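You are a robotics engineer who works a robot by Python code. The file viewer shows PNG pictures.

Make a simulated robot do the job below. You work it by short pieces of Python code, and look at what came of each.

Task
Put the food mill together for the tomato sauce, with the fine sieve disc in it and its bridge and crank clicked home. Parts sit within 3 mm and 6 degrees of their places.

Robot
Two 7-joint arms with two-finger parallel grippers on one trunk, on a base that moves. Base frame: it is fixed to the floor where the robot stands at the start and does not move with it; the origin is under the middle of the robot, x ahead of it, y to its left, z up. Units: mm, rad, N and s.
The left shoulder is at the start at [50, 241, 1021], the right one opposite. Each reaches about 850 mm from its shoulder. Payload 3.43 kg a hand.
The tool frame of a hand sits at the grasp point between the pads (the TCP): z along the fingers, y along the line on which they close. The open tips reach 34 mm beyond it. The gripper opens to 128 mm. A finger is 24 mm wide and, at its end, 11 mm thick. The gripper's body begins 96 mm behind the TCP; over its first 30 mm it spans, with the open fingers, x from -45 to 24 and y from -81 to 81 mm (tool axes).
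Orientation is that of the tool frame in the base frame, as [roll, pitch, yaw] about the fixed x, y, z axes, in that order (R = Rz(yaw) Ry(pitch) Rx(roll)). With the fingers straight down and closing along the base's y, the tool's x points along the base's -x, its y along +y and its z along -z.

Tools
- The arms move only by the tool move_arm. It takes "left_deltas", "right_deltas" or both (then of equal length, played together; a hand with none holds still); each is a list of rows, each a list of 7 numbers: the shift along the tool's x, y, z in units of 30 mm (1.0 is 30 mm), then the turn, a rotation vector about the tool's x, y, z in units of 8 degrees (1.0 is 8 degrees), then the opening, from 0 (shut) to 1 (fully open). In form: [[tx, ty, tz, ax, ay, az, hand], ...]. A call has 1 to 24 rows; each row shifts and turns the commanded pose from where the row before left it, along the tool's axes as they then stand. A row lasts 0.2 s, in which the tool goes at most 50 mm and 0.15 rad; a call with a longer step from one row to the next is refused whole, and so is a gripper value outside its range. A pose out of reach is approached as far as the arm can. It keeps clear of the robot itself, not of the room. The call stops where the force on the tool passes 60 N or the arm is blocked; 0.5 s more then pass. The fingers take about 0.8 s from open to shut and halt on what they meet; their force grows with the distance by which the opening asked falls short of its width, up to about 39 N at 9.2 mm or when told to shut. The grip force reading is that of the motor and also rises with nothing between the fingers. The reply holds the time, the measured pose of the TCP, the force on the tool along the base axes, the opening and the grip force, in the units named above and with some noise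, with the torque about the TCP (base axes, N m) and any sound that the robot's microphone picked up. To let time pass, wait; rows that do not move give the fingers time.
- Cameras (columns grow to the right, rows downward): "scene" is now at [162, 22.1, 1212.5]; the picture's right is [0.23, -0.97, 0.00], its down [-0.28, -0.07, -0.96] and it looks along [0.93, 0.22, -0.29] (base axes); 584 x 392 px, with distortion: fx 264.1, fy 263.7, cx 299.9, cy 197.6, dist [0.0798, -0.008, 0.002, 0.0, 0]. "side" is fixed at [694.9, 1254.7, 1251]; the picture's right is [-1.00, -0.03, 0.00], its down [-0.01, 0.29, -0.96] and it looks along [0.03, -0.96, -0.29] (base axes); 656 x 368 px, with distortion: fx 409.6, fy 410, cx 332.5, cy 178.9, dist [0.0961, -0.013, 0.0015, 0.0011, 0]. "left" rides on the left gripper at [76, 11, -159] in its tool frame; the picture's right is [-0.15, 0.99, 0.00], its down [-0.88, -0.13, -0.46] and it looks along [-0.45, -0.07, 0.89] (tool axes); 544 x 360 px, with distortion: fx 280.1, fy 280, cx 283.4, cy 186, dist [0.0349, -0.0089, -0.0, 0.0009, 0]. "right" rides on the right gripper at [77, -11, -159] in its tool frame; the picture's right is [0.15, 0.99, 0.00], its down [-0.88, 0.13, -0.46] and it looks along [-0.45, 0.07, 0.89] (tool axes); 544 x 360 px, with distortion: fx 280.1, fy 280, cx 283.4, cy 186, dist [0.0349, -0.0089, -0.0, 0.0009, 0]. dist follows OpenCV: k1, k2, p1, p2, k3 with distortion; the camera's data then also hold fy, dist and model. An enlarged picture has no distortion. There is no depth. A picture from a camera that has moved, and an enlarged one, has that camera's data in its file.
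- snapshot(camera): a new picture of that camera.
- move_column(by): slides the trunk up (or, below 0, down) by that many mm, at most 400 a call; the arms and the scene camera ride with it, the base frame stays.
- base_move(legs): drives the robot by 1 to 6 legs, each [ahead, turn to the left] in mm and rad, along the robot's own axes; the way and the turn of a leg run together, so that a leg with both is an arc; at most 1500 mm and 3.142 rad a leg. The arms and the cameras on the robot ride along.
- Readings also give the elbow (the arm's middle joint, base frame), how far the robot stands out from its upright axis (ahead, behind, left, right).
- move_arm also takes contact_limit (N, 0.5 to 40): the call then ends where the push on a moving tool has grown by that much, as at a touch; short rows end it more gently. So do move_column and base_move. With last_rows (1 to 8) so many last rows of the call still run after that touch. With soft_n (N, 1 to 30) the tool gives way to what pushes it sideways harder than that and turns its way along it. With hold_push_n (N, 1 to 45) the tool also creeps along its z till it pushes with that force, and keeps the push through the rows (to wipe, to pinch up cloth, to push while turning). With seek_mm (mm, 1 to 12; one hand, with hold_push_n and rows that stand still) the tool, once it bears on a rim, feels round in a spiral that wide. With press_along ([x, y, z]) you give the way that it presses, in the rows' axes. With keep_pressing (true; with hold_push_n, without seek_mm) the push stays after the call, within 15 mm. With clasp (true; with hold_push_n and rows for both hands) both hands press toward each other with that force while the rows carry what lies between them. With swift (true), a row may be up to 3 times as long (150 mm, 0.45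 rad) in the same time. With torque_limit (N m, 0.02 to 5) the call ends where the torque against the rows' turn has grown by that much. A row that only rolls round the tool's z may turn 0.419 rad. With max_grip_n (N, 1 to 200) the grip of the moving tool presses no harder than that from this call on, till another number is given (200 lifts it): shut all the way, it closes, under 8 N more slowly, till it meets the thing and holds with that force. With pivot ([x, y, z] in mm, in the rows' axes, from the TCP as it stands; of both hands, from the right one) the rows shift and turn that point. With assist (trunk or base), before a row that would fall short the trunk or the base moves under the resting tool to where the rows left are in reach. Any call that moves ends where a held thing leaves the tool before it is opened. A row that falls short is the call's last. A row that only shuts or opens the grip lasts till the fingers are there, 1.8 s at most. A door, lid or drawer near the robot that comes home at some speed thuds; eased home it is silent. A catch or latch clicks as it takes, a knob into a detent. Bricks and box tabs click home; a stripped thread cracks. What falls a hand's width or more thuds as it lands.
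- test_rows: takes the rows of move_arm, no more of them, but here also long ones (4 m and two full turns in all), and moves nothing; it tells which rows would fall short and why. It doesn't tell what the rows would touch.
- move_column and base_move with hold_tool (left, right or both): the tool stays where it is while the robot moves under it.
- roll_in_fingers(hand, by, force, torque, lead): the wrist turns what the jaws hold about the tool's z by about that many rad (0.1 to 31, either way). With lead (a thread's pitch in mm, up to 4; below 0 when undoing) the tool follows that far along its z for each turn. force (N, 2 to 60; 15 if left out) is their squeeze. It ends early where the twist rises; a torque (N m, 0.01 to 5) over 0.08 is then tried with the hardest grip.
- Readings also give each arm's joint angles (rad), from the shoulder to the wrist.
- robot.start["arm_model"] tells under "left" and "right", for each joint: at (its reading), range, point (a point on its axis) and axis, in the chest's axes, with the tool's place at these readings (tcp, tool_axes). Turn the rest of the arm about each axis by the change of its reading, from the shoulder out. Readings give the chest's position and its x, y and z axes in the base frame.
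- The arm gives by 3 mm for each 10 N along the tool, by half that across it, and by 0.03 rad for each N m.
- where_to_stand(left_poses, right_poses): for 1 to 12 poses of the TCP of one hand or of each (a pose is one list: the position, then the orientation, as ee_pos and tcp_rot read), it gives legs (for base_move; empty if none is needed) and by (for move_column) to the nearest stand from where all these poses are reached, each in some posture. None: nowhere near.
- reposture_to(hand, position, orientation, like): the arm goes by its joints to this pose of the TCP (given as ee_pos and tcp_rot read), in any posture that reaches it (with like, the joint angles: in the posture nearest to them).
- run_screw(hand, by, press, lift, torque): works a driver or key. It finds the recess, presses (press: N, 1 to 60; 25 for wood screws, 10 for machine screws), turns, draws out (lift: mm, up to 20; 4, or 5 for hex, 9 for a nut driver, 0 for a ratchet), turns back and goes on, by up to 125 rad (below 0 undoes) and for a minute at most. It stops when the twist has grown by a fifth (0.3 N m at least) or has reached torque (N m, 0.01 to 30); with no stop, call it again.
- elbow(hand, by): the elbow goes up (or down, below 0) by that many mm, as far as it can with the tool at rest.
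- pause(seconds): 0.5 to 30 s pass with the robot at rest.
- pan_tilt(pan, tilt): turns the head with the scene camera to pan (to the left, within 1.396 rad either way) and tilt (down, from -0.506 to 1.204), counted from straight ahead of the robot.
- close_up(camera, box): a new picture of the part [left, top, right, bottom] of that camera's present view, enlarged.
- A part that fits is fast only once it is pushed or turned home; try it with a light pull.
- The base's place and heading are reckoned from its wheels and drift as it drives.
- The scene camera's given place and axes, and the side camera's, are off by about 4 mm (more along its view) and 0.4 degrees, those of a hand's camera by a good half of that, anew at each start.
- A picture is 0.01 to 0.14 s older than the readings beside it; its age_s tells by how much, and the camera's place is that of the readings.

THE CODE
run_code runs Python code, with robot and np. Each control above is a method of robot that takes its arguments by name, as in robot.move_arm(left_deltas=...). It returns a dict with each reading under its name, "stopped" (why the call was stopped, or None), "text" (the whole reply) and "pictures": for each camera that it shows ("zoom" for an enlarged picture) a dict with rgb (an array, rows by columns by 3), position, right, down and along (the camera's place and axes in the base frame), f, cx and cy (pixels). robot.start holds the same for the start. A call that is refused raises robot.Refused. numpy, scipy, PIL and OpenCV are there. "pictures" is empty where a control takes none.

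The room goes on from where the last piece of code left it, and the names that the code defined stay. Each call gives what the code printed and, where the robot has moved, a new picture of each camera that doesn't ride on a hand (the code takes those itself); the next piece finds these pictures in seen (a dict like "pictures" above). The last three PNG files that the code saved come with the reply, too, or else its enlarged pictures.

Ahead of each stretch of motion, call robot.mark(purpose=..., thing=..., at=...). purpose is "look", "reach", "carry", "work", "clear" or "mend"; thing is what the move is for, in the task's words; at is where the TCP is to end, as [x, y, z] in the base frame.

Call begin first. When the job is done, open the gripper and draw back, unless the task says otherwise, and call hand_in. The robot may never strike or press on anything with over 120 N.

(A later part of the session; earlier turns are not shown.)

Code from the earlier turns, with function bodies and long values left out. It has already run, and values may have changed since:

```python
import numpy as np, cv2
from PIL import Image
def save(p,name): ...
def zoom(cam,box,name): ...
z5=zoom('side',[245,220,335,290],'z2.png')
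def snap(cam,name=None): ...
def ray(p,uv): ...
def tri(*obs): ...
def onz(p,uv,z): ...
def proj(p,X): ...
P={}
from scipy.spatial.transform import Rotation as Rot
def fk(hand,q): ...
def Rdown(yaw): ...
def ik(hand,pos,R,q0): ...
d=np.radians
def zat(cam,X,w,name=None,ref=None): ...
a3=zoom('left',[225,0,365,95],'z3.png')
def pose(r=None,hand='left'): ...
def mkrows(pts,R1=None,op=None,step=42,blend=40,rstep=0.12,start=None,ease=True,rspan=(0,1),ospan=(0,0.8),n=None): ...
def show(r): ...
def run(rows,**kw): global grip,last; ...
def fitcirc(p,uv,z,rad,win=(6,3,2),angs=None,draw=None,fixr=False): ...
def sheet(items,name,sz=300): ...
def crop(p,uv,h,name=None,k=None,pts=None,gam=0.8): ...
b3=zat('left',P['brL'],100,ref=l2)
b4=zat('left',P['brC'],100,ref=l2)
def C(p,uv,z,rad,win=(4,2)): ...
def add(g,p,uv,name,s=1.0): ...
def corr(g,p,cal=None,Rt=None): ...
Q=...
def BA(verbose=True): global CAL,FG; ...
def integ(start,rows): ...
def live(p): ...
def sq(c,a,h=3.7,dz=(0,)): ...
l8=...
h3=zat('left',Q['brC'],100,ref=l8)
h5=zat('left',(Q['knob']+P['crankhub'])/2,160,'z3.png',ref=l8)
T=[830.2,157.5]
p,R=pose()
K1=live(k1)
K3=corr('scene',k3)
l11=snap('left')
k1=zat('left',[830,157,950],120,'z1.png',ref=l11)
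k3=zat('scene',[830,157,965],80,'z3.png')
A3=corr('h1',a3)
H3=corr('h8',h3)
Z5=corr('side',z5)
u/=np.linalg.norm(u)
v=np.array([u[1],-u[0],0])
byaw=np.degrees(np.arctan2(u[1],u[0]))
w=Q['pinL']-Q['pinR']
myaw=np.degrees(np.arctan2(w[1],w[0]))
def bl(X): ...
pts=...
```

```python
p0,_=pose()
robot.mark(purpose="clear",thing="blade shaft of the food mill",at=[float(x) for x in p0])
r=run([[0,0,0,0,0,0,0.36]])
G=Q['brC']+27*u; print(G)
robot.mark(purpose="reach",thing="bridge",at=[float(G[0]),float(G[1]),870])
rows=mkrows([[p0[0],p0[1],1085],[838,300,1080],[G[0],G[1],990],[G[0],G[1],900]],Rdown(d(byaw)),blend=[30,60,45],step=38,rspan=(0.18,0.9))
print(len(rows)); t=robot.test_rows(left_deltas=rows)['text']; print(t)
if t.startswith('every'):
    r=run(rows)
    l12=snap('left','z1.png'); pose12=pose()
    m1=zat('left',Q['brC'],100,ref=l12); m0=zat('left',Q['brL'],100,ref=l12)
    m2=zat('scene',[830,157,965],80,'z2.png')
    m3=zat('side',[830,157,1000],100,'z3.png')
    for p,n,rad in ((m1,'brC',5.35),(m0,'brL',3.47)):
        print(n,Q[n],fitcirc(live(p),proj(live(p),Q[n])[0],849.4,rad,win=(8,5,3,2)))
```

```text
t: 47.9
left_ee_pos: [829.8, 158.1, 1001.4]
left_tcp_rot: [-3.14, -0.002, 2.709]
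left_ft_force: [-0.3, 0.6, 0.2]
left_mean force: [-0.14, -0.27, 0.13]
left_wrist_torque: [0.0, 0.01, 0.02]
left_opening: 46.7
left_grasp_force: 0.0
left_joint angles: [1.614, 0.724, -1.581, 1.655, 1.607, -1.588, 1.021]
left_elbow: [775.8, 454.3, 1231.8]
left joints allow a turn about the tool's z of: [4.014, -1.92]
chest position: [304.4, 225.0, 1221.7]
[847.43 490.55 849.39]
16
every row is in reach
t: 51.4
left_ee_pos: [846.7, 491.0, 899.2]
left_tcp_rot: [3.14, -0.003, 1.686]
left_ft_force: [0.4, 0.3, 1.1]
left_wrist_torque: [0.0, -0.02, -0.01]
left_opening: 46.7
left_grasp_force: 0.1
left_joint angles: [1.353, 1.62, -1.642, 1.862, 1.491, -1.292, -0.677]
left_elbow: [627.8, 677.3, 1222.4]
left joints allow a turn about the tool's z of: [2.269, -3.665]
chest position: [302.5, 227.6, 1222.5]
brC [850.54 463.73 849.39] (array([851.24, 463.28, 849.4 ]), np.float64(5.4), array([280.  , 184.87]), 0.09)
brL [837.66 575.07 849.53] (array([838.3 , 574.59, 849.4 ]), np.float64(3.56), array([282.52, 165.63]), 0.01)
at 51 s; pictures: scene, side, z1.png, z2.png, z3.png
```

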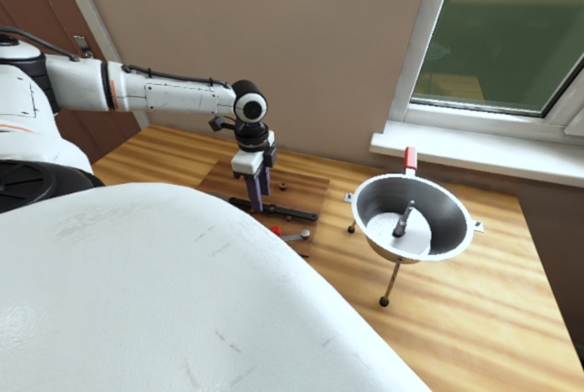

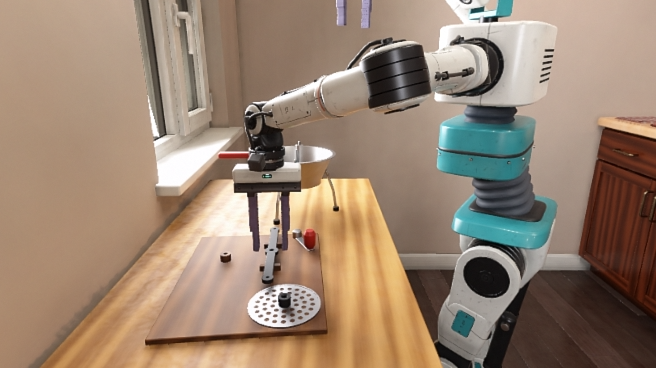

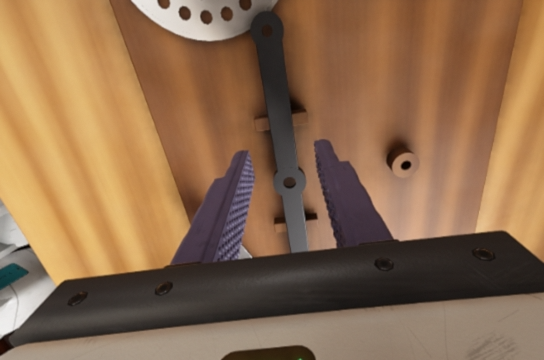

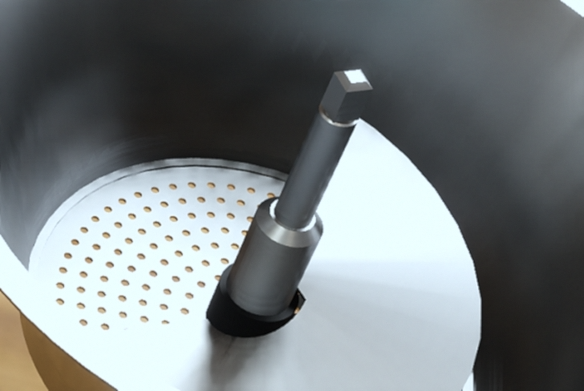

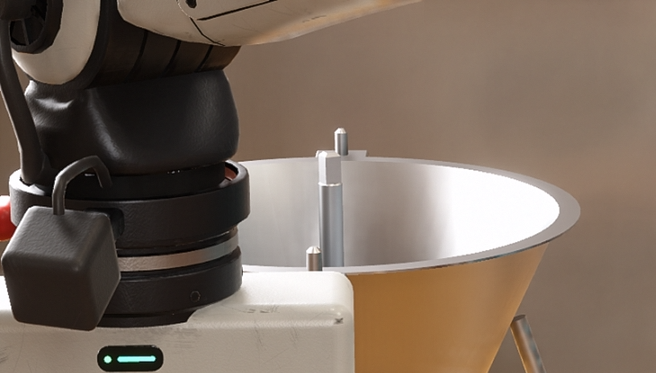

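```python
M2=corr('scene',m2); M3=corr('side',m3)
shaftM,e=tri((M2,(356,76)),(M3,(328,152))); print('shaft',shaftM,e,'pins',proj(M3,Q['pinL']),proj(M3,Q['pinR']))
G2=G+[0.4,-0.2,0]
r=run(mkrows([[G2[0],G2[1],884],[G2[0],G2[1],869.5]],Rdown(d(byaw)),op=0.3,step=10),contact_limit=5)
if r['stopped'] is None and np.linalg.norm(pose()[0]-[G2[0],G2[1],869.5])<2.5:
    r=run([[0,0,0,0,0,0,0]],max_grip_n=200)
l13=snap('left','z1.png'); p13,R13=pose()
n1=zat('left',Q['brC'],100,ref=l13); n0=zat('left',Q['brL'],100,ref=l13)
n2=zat('scene',Q['brC'],120,'z2.png')
for p,n,rad in ((n1,'brC',5.4),(n0,'brL',3.5)):
    c=fitcirc(live(p),proj(live(p),Q[n])[0],849.4,rad,win=(8,5,3,2)); print(n,Q[n],c,R13.T@(c[0]-p13))
```

```text
shaft [ 829.96  157.14 1013.8 ] [0.1, 0.1] pins [[313.6  247.15]] [[340.86 128.69]]
t: 53.0
left_ee_pos: [848.0, 488.6, 871.1]
left_tcp_rot: [3.14, -0.003, 1.686]
left_ft_force: [-0.1, 0.1, 0.2]
left_wrist_torque: [0.02, -0.01, 0.02]
left_opening: 38.5
left_grasp_force: 0.0
left_joint angles: [1.3, 1.583, -1.679, 1.826, 1.47, -1.206, -0.668]
left_elbow: [635.1, 671.8, 1215.6]
left joints allow a turn about the tool's z of: [2.269, -3.665]
chest position: [302.5, 227.6, 1222.5]
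t: 53.8
left_ee_pos: [848.3, 490.4, 873.1]
left_tcp_rot: [3.139, 0.002, 1.687]
left_ft_force: [-0.7, 0.7, 0.5]
left_mean force: [-0.16, 0.51, 0.29]
left_wrist_torque: [-0.06, 0.01, 0.01]
left_opening: 16.6
left_grasp_force: 39.0
left_joint angles: [1.3, 1.588, -1.677, 1.827, 1.473, -1.201, -0.674]
left_elbow: [634.4, 671.8, 1214.2]
left joints allow a turn about the tool's z of: [2.269, -3.665]
chest position: [302.4, 227.6, 1222.5]
brC [850.54 463.73 849.39] (array([851.52, 464.37, 849.4 ]), np.float64(5.39), array([280.35, 177.64]), 0.05) [-26.18   0.12  23.75]
brL [837.66 575.07 849.53] (array([838.24, 575.42, 849.4 ]), np.float64(3.55), array([286.19, 148.95]), 0.04) [85.66 -0.19 23.53]
at 54 s; pictures: scene, side, z1.png, z2.png
```

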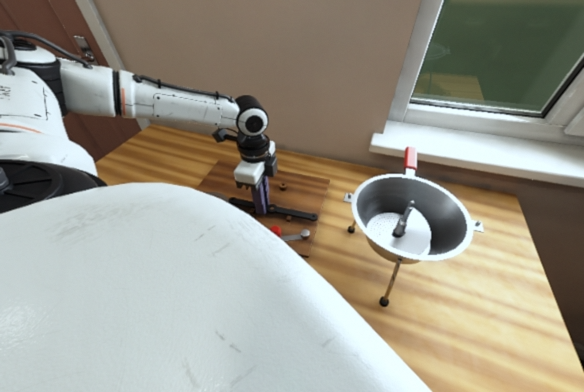

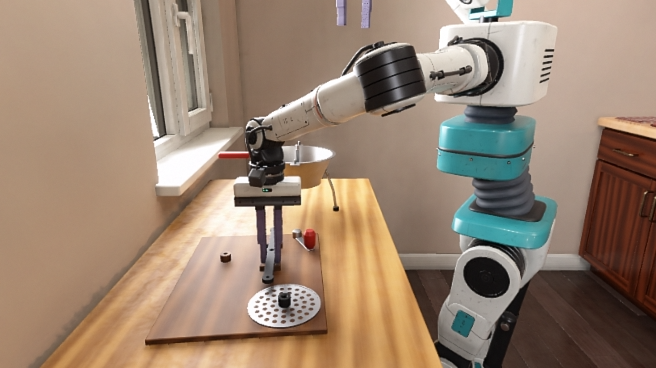

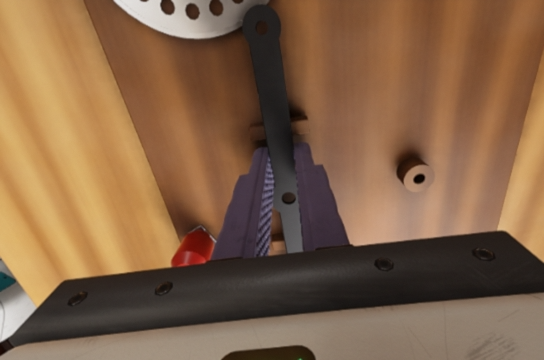

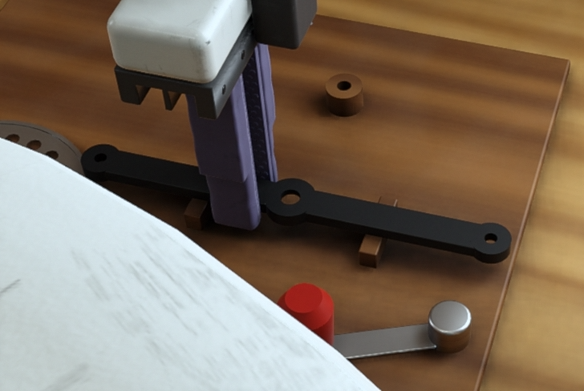

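```python
Rm=Rdown(d(94.0)); hole=np.array([-26.2,0.1,23.7])
T=np.r_[830.1,157.1,0]-Rm@hole; print(T)
robot.mark(purpose="carry",thing="bridge",at=[float(T[0]),float(T[1]),1021])
st=(np.array([848.2,489.8,871.5]),pose()[1])
rows=mkrows([[848.2,489.8,1080],[T[0],T[1],1080],[T[0],T[1],1054]],Rm,start=st,blend=[55,13],step=36)
print(len(rows)); t=robot.test_rows(left_deltas=rows)['text']; print(t)
def look_bridge():
    global lb,o0,o1,o2,o3,o4,o5
    p,R=pose(); lb=snap('left')
    c=p+R@hole; a=c+R@[111.8,0,0]; b=c-R@[111.8,0,0]
    o1=zat('left',c,90,ref=lb); o0=zat('left',a,90,ref=lb)
    sc=snap('scene')
    o2=zat('scene',a-[0,0,15],90,ref=sc); o3=zat('scene',c-[0,0,15],90,ref=sc); o4=zat('scene',b-[0,0,15],90,ref=sc)
    o5=zat('side',c-[0,0,15],80,'z3.png')
    Image.fromarray(np.vstack([o0['rgb'],o1['rgb']])).save('z1.png')
    Image.fromarray(np.vstack([o2['rgb'][:390],o3['rgb'][:390],o4['rgb'][:390]])).save('z2.png')
    print([o['rgb'].shape for o in (o0,o1,o2,o3,o4)])
if t.startswith('every'):
    r=run(rows); look_bridge()
```

```text
[828.17 183.23  23.7 ]
17
every row is in reach
t: 57.6
left_ee_pos: [828.5, 181.8, 1053.7]
left_tcp_rot: [-3.141, -0.004, 1.645]
left_ft_force: [0.3, 0.2, -1.0]
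left_wrist_torque: [0.03, 0.0, 0.02]
left_opening: 16.6
left_grasp_force: 38.9
left_joint angles: [1.574, 0.782, -1.365, 1.702, 1.602, -1.78, -0.049]
left_elbow: [774.0, 470.4, 1227.4]
left joints allow a turn about the tool's z of: [2.793, -2.967]
chest position: [302.5, 227.6, 1222.0]
[(358, 544, 3), (358, 544, 3), (391, 584, 3), (391, 584, 3), (391, 584, 3)]
at 58 s; pictures: scene, side, z3.png, z1.png, z2.png
```

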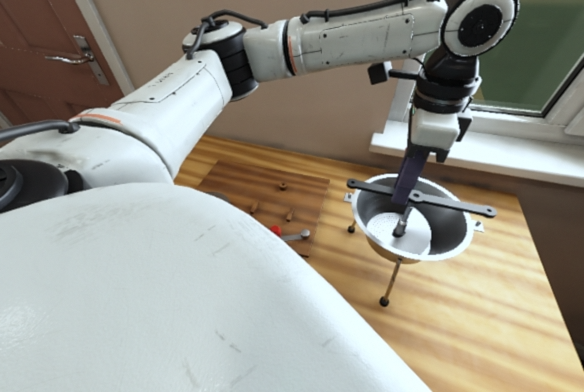

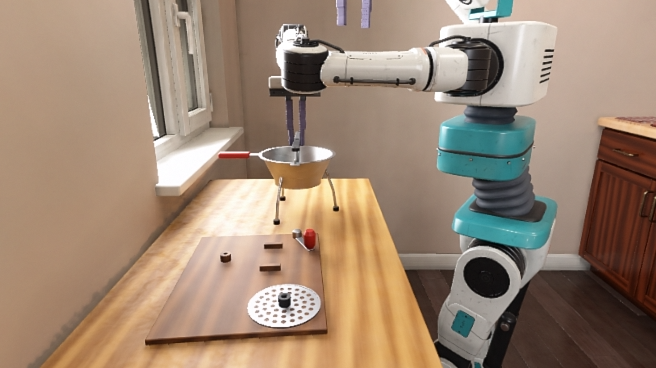

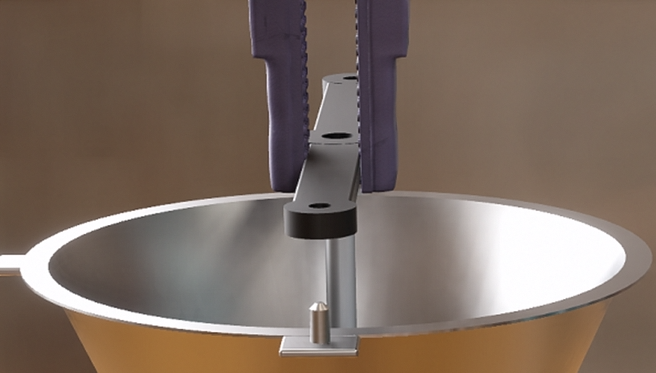

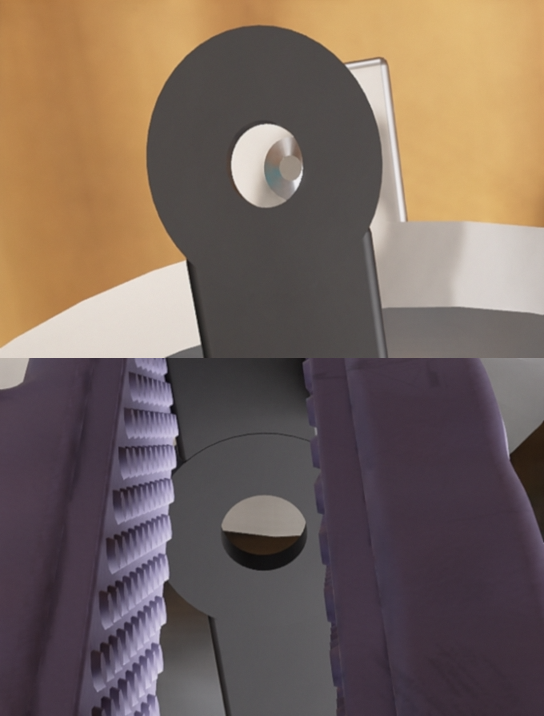

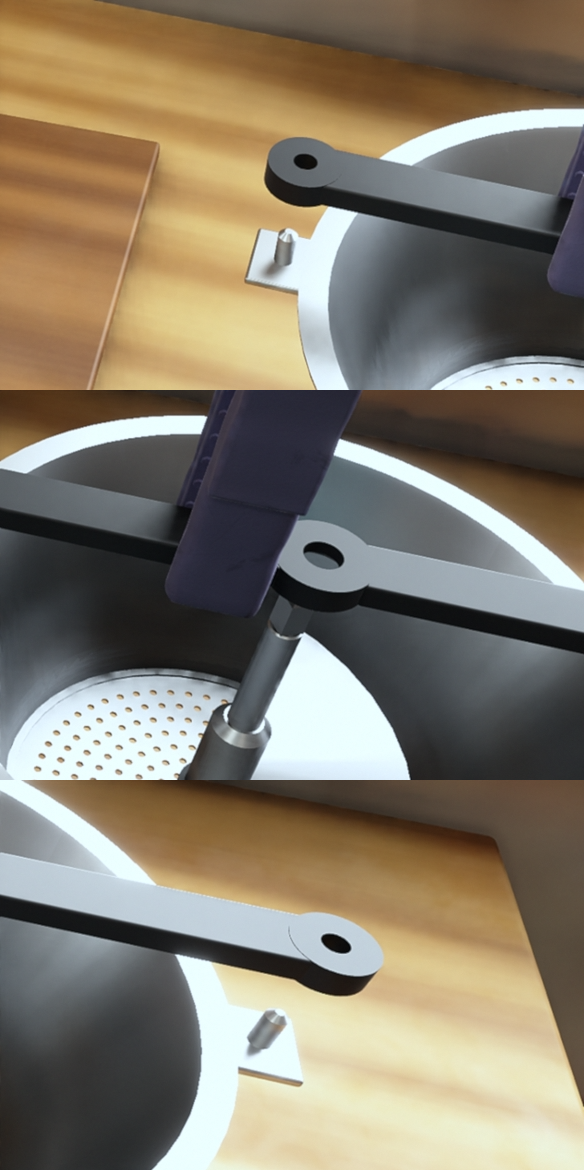

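```python
O0,O1=live(o0),live(o1); O2,O3,O4=[corr('scene',o) for o in (o2,o3,o4)]; O5=corr('side',o5); D=[]
zz=1030
hl=C(O0,(267,165),zz,3.5); hc=C(O1,(264,174),zz,5.4)
sl=C(O2,(305,161),zz,3.4,(3,2)); sc_=C(O3,(323,165),zz,5.4,(3,2)); sr=C(O4,(336,163),zz,3.4,(3,2))
HL=tri((O0,hl),(O2,sl),(O5,(320,205.5))); HC=tri((O1,hc),(O3,sc_),(O5,(337.3,135.5))); HR=tri((O4,sr),(O5,(352,78)))
PL=tri((O0,(290.5,167.5)),(O2,(287,231.5)),(O5,(319,302.5))); PR=tri((O4,(279,232.5)),(M3,(341,128.5)))
print('HL',HL,'\nPL',PL,'\nHC',HC,shaftM,'\nHR',HR,'\nPR',PR)
w=HL[0]-HR[0]; w2=PL[0]-PR[0]; print(np.degrees(np.arctan2(w[1],w[0])),np.degrees(np.arctan2(w2[1],w2[0])),np.linalg.norm(w),np.linalg.norm(w2))
print('hand only',onz(O0,hl,HL[0][2])-onz(O0,(290.5,167.5),PL[0][2]))
```

```text
[ 820.64  268.82 1030.  ] 3.41 [266.59 165.38] 0.31
[ 828.9   157.15 1030.  ] 5.43 [263.45 174.68] 0.05
[ 822.31  267.52 1030.  ] 3.33 [305.05 161.18] 0.04
[ 829.62  155.94 1030.  ] 5.25 [323.04 165.14] 0.08
[ 837.18   45.15 1030.  ] 3.28 [335.56 163.1 ] 0.21
HL (array([ 820.92,  268.1 , 1031.2 ]), [0.7, 0.7, 0.2]) 
PL (array([ 821.6 ,  269.22, 1001.26]), [0.6, 0.6, 0.3]) 
HC (array([ 829.23,  156.57, 1030.22]), [0.7, 0.6, 0.4]) [ 829.96  157.14 1013.8 ] 
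HR (array([ 837.92,   44.83, 1029.42]), [0.0, 0.0]) 
PR (array([ 838.01,   45.68, 1000.97]), [0.0, 0.0])
94.3544989302818 94.19787774178181 223.9230254403293 224.13359736729353
hand only [-0.59 -0.98 29.94]
at 58 s; pictures: none, as the robot has not moved
```

```python
p,R=pose(); Hc=(HL[0]+HR[0]+HC[0])/3; hole=R.T@(Hc-p); print(hole)
Pc=(PL[0]+PR[0])/2
ax=np.cross(w/np.linalg.norm(w),np.r_[w2[:2],0]/np.linalg.norm(w2[:2]))
Rm=Rot.from_rotvec(ax*0.85).as_matrix()@R; print(Rot.from_matrix(Rm).as_euler('xyz')*57.3)
T=np.r_[Pc[:2],0]-Rm@hole; print(T)
rows=mkrows([[T[0],T[1],1049],[T[0],T[1],1019]],Rm,step=3,ease=False,blend=2,rspan=(0,0.2))
r=run(rows,contact_limit=4); look_bridge()
```

```text
[-25.39  -1.01  23.32]
[-179.98    0.16   94.13]
[829.   182.91  23.25]
t: 60.8
left_ee_pos: [828.8, 182.3, 1020.4]
left_tcp_rot: [3.139, 0.005, 1.637]
left_ft_force: [-0.7, -0.6, -0.7]
left_wrist_torque: [0.03, -0.15, 0.01]
left_opening: 16.6
left_grasp_force: 38.7
left_joint angles: [1.531, 0.803, -1.412, 1.73, 1.56, -1.7, -0.058]
left_elbow: [769.7, 477.3, 1218.9]
left joints allow a turn about the tool's z of: [2.793, -2.967]
chest position: [302.4, 227.5, 1222.4]
heard: snap
stopped in row 12 (left hand): the force on the tool changed by as much as was asked; the commanded pose now lies on the row's line, as far along as the tool got
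[(358, 544, 3), (358, 544, 3), (391, 584, 3), (391, 584, 3), (391, 584, 3)]
at 61 s; pictures: scene, side, z3.png, z1.png, z2.png
```

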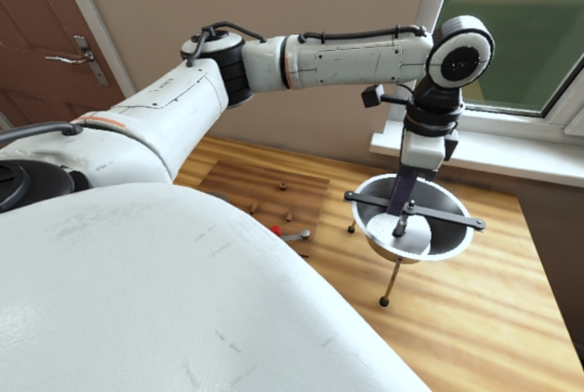

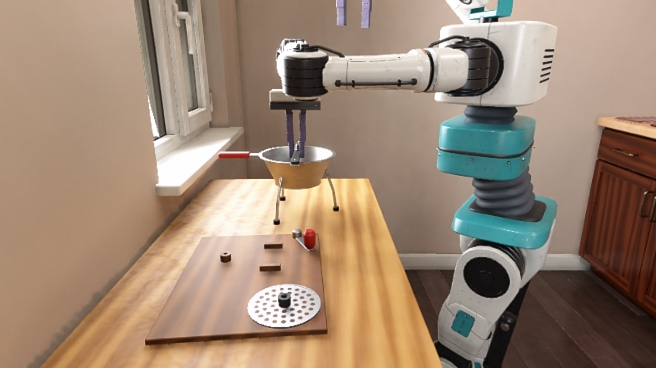

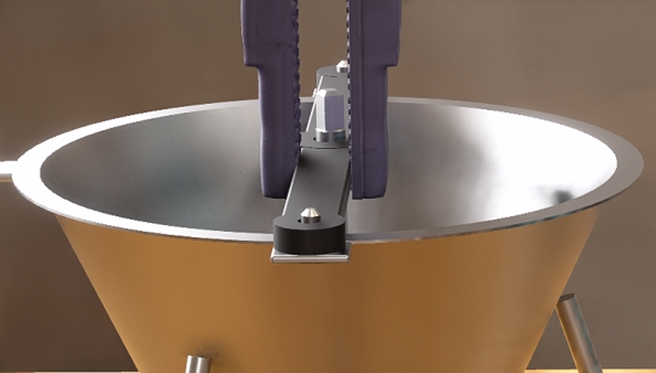

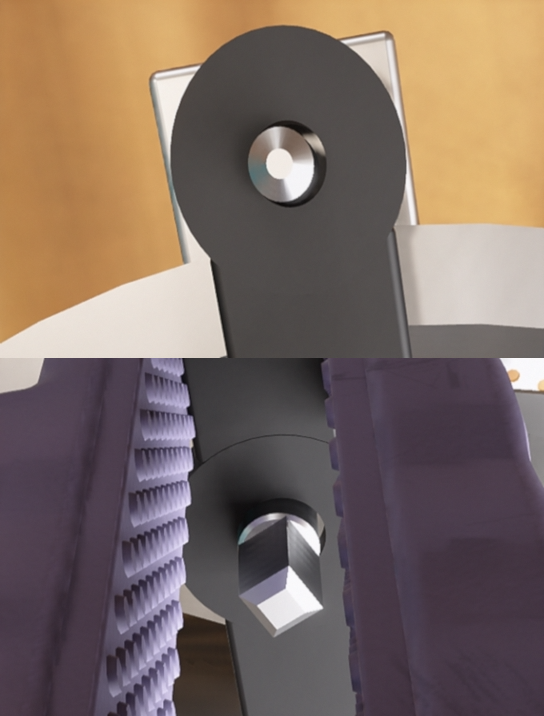

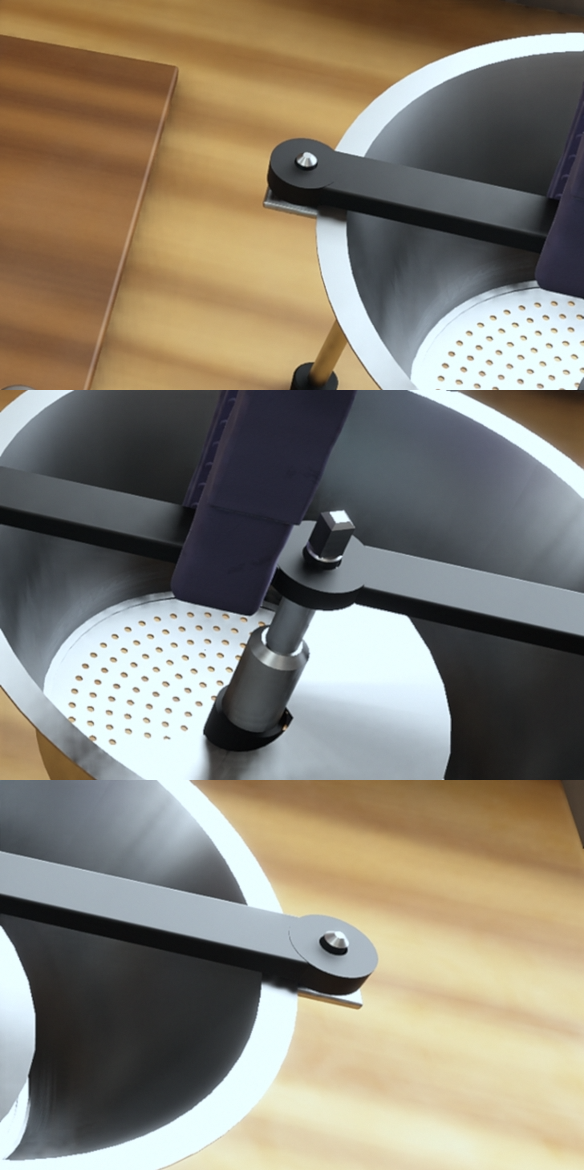

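```python
p,_=pose()
robot.mark(purpose="work",thing="bridge",at=[float(x) for x in p])
r=run([[0,0,2/30,0,0,0,0]]*3+[[0,0,0,0,0,0,0]]*2,contact_limit=20)
if r['stopped'] is None:
    r=run([[0,0,-3/30,0,0,0,0]]*2+[[0,0,-1/30,0,0,0,0]]*2+[[0,0,0,0,0,0,0]]*3)
look_bridge()
```

```text
t: 62.0
left_ee_pos: [828.8, 182.3, 1020.3]
left_tcp_rot: [3.139, 0.007, 1.637]
left_ft_force: [-1.0, -0.2, 8.9]
left_mean force: [-0.14, 0.76, 9.1]
left_wrist_torque: [0.45, -0.01, 0.11]
left_opening: 16.6
left_grasp_force: 39.0
left_joint angles: [1.527, 0.803, -1.41, 1.728, 1.559, -1.698, -0.061]
left_elbow: [771.4, 478.8, 1215.6]
left joints allow a turn about the tool's z of: [2.793, -2.967]
chest position: [304.3, 227.1, 1223.3]
t: 63.5
left_ee_pos: [828.8, 183.3, 1019.5]
left_tcp_rot: [3.141, 0.003, 1.637]
left_ft_force: [1.0, -0.4, -7.4]
left_mean force: [0.41, -1.15, -6.76]
left_wrist_torque: [0.02, -0.05, 0.06]
left_opening: 16.6
left_grasp_force: 38.8
left_joint angles: [1.529, 0.803, -1.408, 1.726, 1.562, -1.702, -0.061]
left_elbow: [771.4, 478.8, 1215.6]
left joints allow a turn about the tool's z of: [2.793, -2.967]
chest position: [303.7, 225.4, 1222.7]
[(358, 544, 3), (358, 544, 3), (391, 584, 3), (391, 584, 3), (391, 584, 3)]
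at 64 s; pictures: scene, side, z3.png, z1.png, z2.png
```

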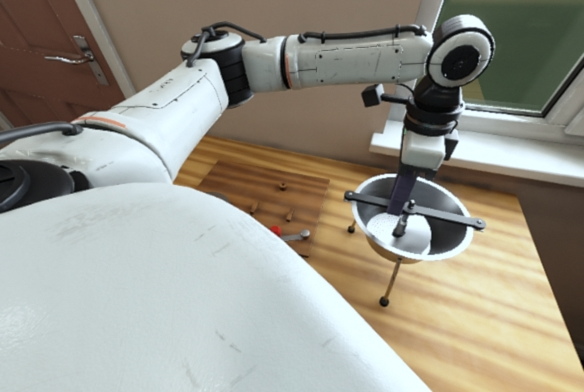

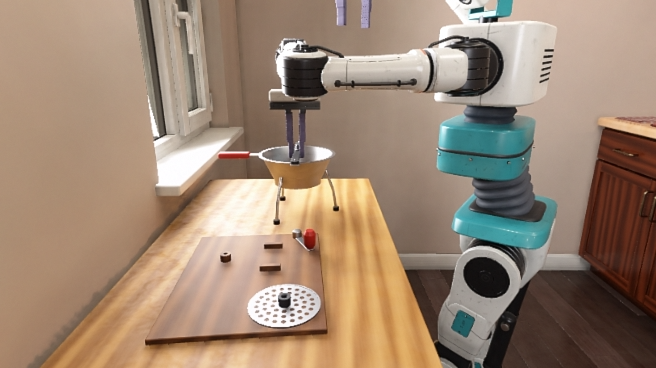

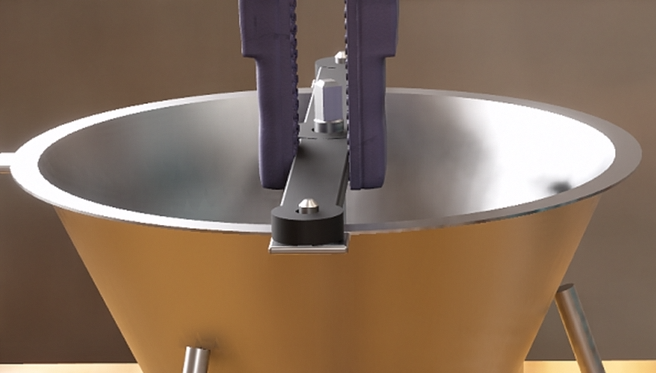

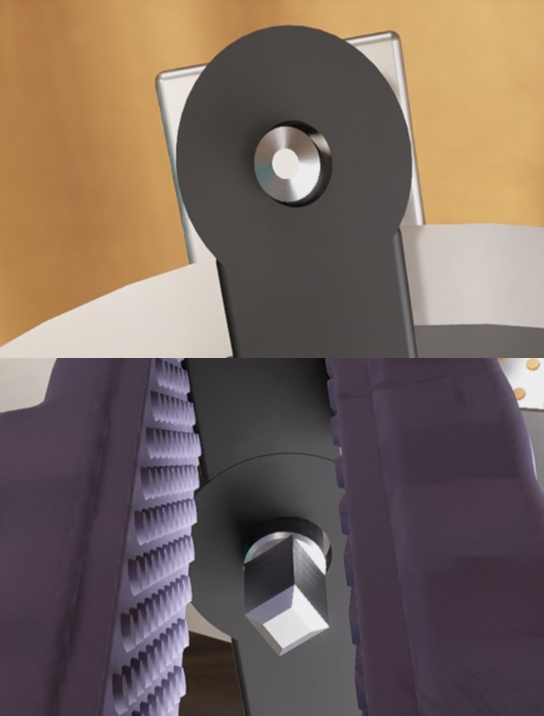

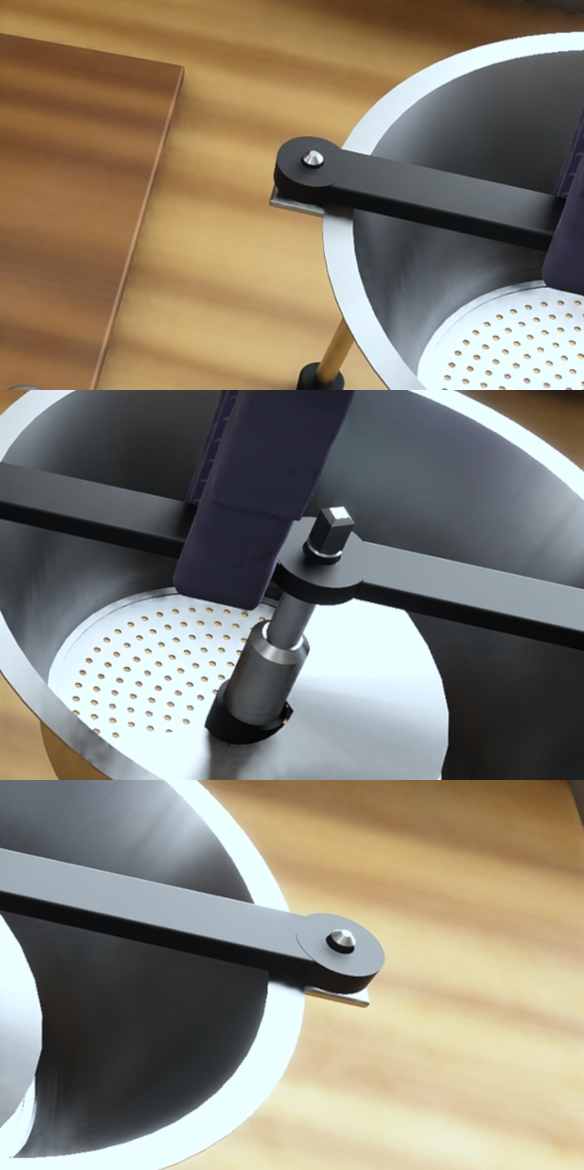

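```python
O1=live(o1)
sc=snap('scene')
q1=zat('scene',(Q['knob']+P['crankhub'])/2-[0,0,10],70,ref=sc); q2=zat('side',(Q['knob']+P['crankhub'])/2-[0,0,10],70)
Q1=corr('scene',q1); Q2=corr('side',q2); H5=corr('h8',h5)
Image.fromarray(crop(O1,(287,255),60,k=6)).save('z1.png')
Image.fromarray(cv2.resize(q1['rgb'],None,fx=2,fy=2,interpolation=cv2.INTER_CUBIC)).save('z2.png')
Image.fromarray(cv2.resize(q2['rgb'],None,fx=2,fy=2,interpolation=cv2.INTER_CUBIC)).save('z3.png')
```

```text
at 64 s; pictures: z1.png, z2.png, z3.png
```

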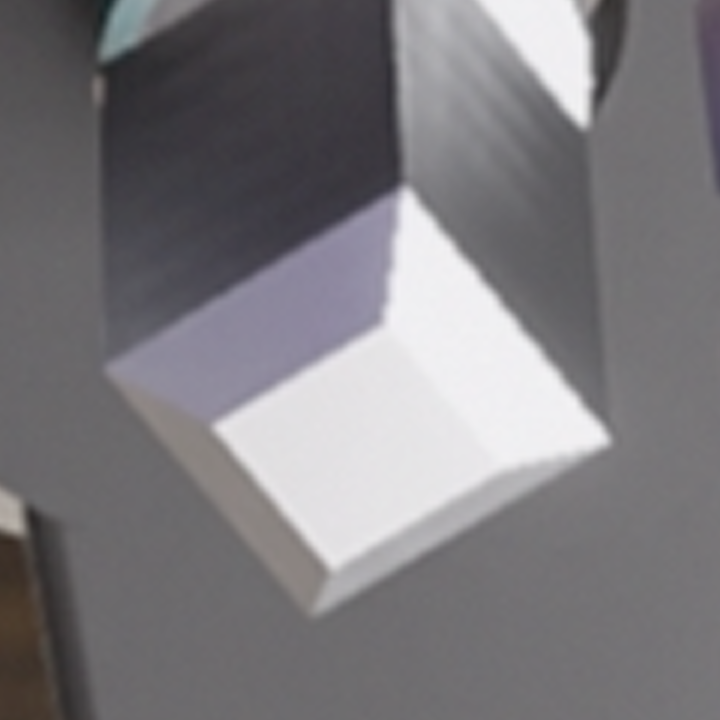

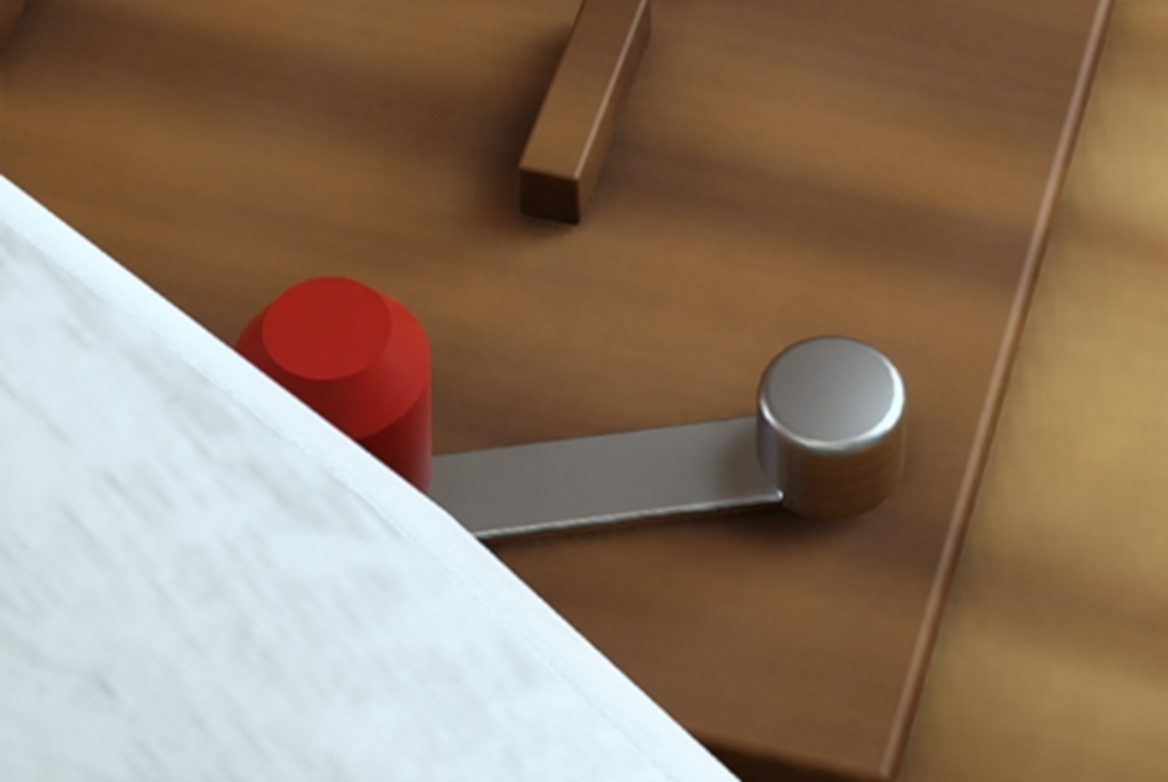

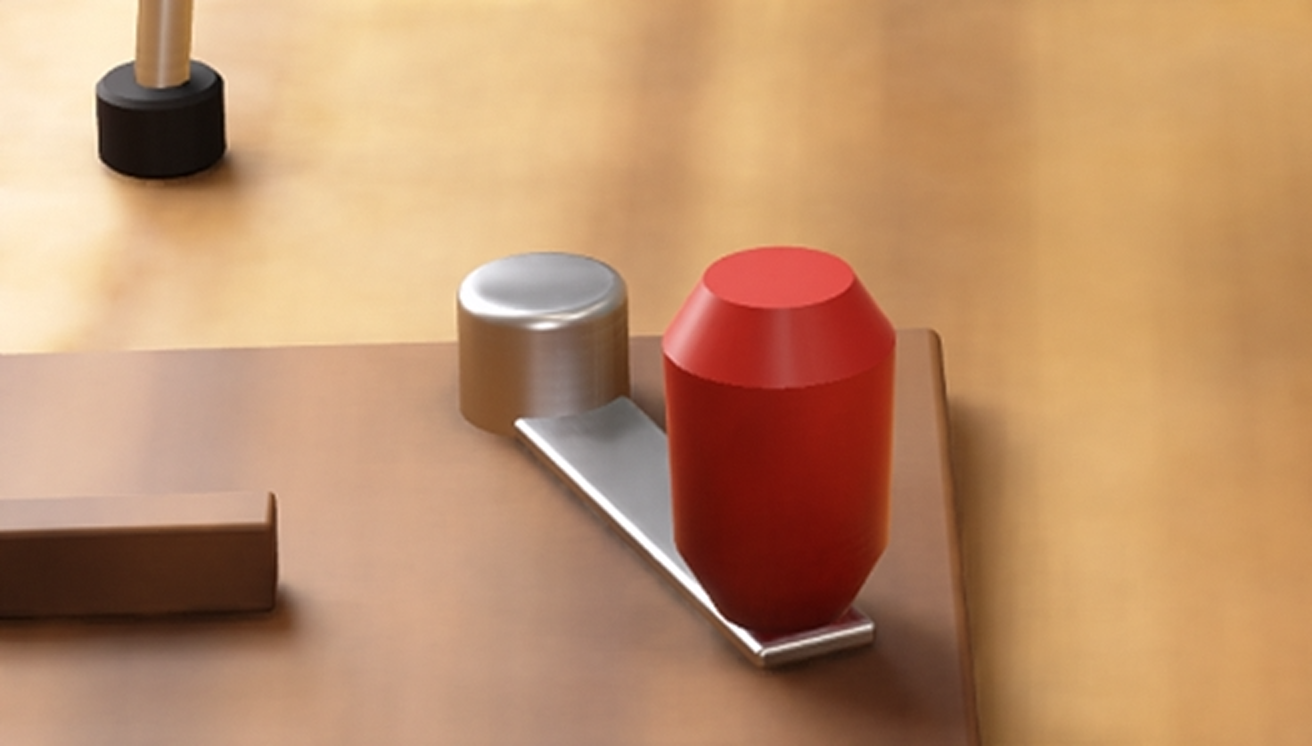

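```python
def sqang(p,pts,z):
    X=np.array([onz(p,q,z) for q in pts]); c=X.mean(0); V=X-c
    a=np.angle(np.exp(4j*(np.arctan2(V[:,1],V[:,0])-np.pi/4)).mean())/4
    return c,np.degrees(a)%90+90,np.linalg.norm(V,axis=1)*2**.5
print(sqang(O1,(np.array([(403,184),(612,440),(314,616),(105,368)])-360)/6+[287,255],1012.3))
print(tri((Q1,(416,194)),(Q2,(271,142.5)),(H5,(335,268))))
K=P['crankhub']
p0,_=pose()
robot.mark(purpose="clear",thing="bridge",at=[float(x) for x in p0])
r=run([[0,0,2/30,0,0,0,0],[0,0,0,0,0,0,0.4]])
p0,_=pose()
robot.mark(purpose="reach",thing="crank",at=[float(K[0]),float(K[1]),866])
rows=mkrows([[p0[0],p0[1],1080],[K[0],K[1]+6,1080],[K[0],K[1]+3,980],[K[0],K[1],900]],Rdown(d(120.2)),blend=[28,60,30],step=36,rspan=(0.18,0.6))
print(len(rows)); t=robot.test_rows(left_deltas=rows)['text']; print(t)
Rk=Rdown(d(120.2))
for n,X in (('pinL',Q['pinL']),('tab1',Q['pinL']+[10,11,-11]),('tab2',Q['pinL']+[-12,10,-11])):
    print(n,Rk.T@(X-[K[0],K[1],866]))
th=np.radians(np.arange(0,360,5)); rim=np.stack([830+106*np.cos(th),157+106*np.sin(th),989+0*th],1)
V=(rim-[K[0],K[1],866])@Rk; print(V[np.argsort(-V[:,0])[:3]])
```

```text
(array([ 830.52,  156.12, 1012.3 ]), np.float64(121.04314096885005), array([7.1 , 7.09, 7.05, 7.06]))
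(array([809.76, 355.02, 846.2 ]), [0.3, 0.4, 0.2])
t: 64.4
left_ee_pos: [828.2, 182.7, 1020.5]
left_tcp_rot: [3.141, 0.005, 1.637]
left_ft_force: [0.6, 0.2, -0.3]
left_wrist_torque: [0.03, -0.01, 0.0]
left_opening: 51.0
left_grasp_force: 0.2
left_joint angles: [1.529, 0.801, -1.407, 1.726, 1.562, -1.702, -0.059]
left_elbow: [770.5, 474.7, 1219.4]
left joints allow a turn about the tool's z of: [2.793, -2.967]
chest position: [303.4, 225.3, 1223.5]
13
every row is in reach
pinL [ -80.64  -32.48 -134.8 ]
tab1 [ -76.17  -18.31 -123.8 ]
tab2 [ -65.97  -37.82 -123.8 ]
[[ -75.01  -81.45 -123.  ]
 [ -75.39  -90.69 -123.  ]
 [ -75.45  -72.21 -123.  ]]
at 64 s; pictures: scene, side
```

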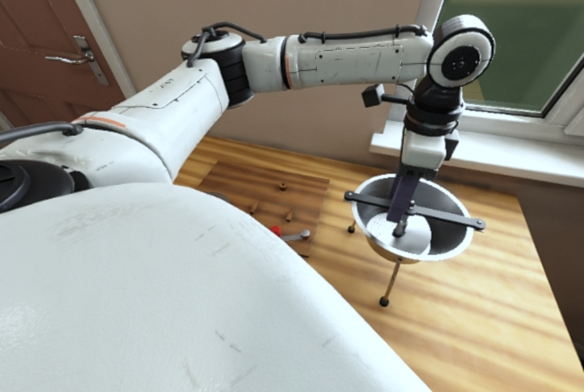

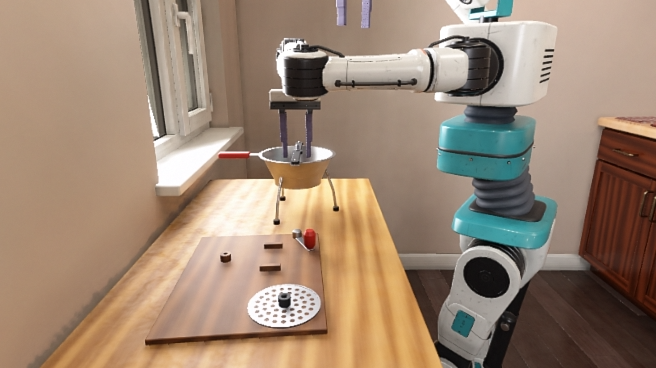

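```python
r=run(rows)
l14=snap('left','z1.png'); p14,R14=pose()
t1=zat('left',K,90,ref=l14); t2=zat('left',Q['knob'],110,ref=l14)
t3=zat('scene',[815,310,940],170,'z2.png')
D=[]
print(fitcirc(live(t1),proj(live(t1),K)[0],845,11,win=(8,5,3),draw=D))
print(fitcirc(live(t2),proj(live(t2),Q['knob'])[0],875.6,9,win=(8,5,3),draw=D))
sheet(D,'z3.png',400)
```

```text
t: 67.4
left_ee_pos: [808.8, 356.8, 899.1]
left_tcp_rot: [3.14, -0.002, 2.099]
left_ft_force: [-0.1, 0.1, 0.7]
left_wrist_torque: [0.0, -0.04, -0.04]
left_opening: 51.0
left_grasp_force: 0.0
left_joint angles: [1.281, 1.34, -1.541, 2.026, 1.396, -1.375, 0.18]
left_elbow: [692.3, 626.5, 1197.9]
left joints allow a turn about the tool's z of: [3.142, -2.793]
chest position: [303.8, 226.7, 1224.1]
(array([810.78, 353.98, 845.  ]), np.float64(10.65), array([283.85, 187.18]), 0.98)
(array([774.06, 417.57, 875.6 ]), np.float64(8.99), array([289.76, 184.74]), 0.07)
at 67 s; pictures: scene, side, z1.png, z2.png, z3.png
```

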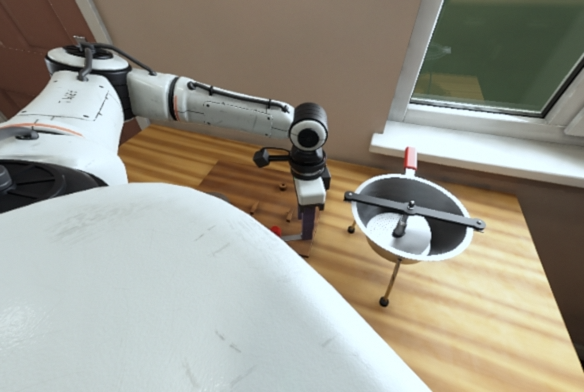

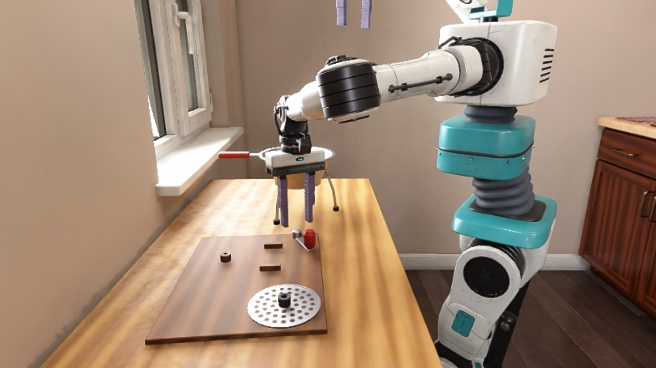

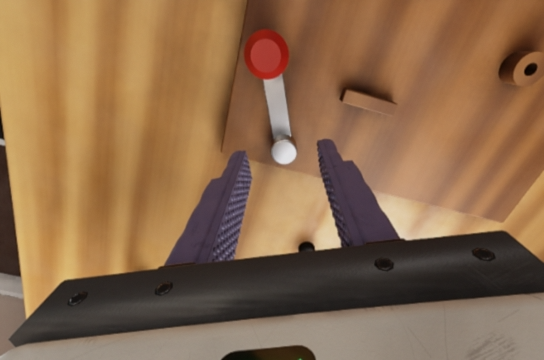

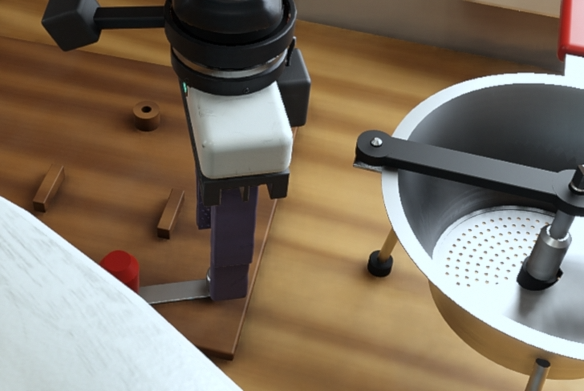

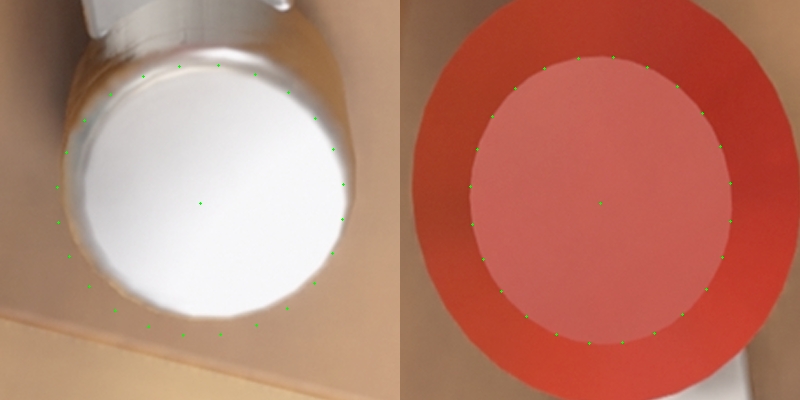

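```python
t4=zat('scene',p14+R14@[-45,0,-130],90); T4=corr('scene',t4)
im=cv2.resize((255*(t4['rgb']/255)**0.6).astype(np.uint8),None,fx=2,fy=2,interpolation=cv2.INTER_CUBIC)
def box(im,p,x,y,z,col,k=2,pr=None):
    pp,RR=pr or (p14,R14)
    c=np.array([[a,b,e] for a in x for b in y for e in z]); q=proj(p,pp+c@RR.T)*k
    for i in range(8):
        for j in (1,2,4):
            if not i&j: cv2.line(im,tuple(int(a) for a in q[i]),tuple(int(a) for a in q[i|j]),col,1)
box(im,T4,(-45,-20),(-20,20),(-110,-160),(0,255,0))
Image.fromarray(im).save('z1.png')
t5=zat('side',p14+R14@[-25,0,-120],110,'z2.png')
im=cv2.resize((255*(n2['rgb']/255)**0.6).astype(np.uint8),None,fx=2,fy=2,interpolation=cv2.INTER_CUBIC)
box(im,corr('scene',n2),(-45,-20),(-20,20),(-110,-160),(0,255,0),pr=(p13,R13)); Image.fromarray(im[:400]).save('z3.png')
e=np.stack([822.3+11*np.cos(th),268.6+11*np.sin(th),997+0*th],1); V=(e-[810,355,866])@Rk; print(V[V[:,0].argmax()])
```

```text
[ -69.86  -32.79 -131.  ]
at 67 s; pictures: z1.png, z2.png, z3.png
```

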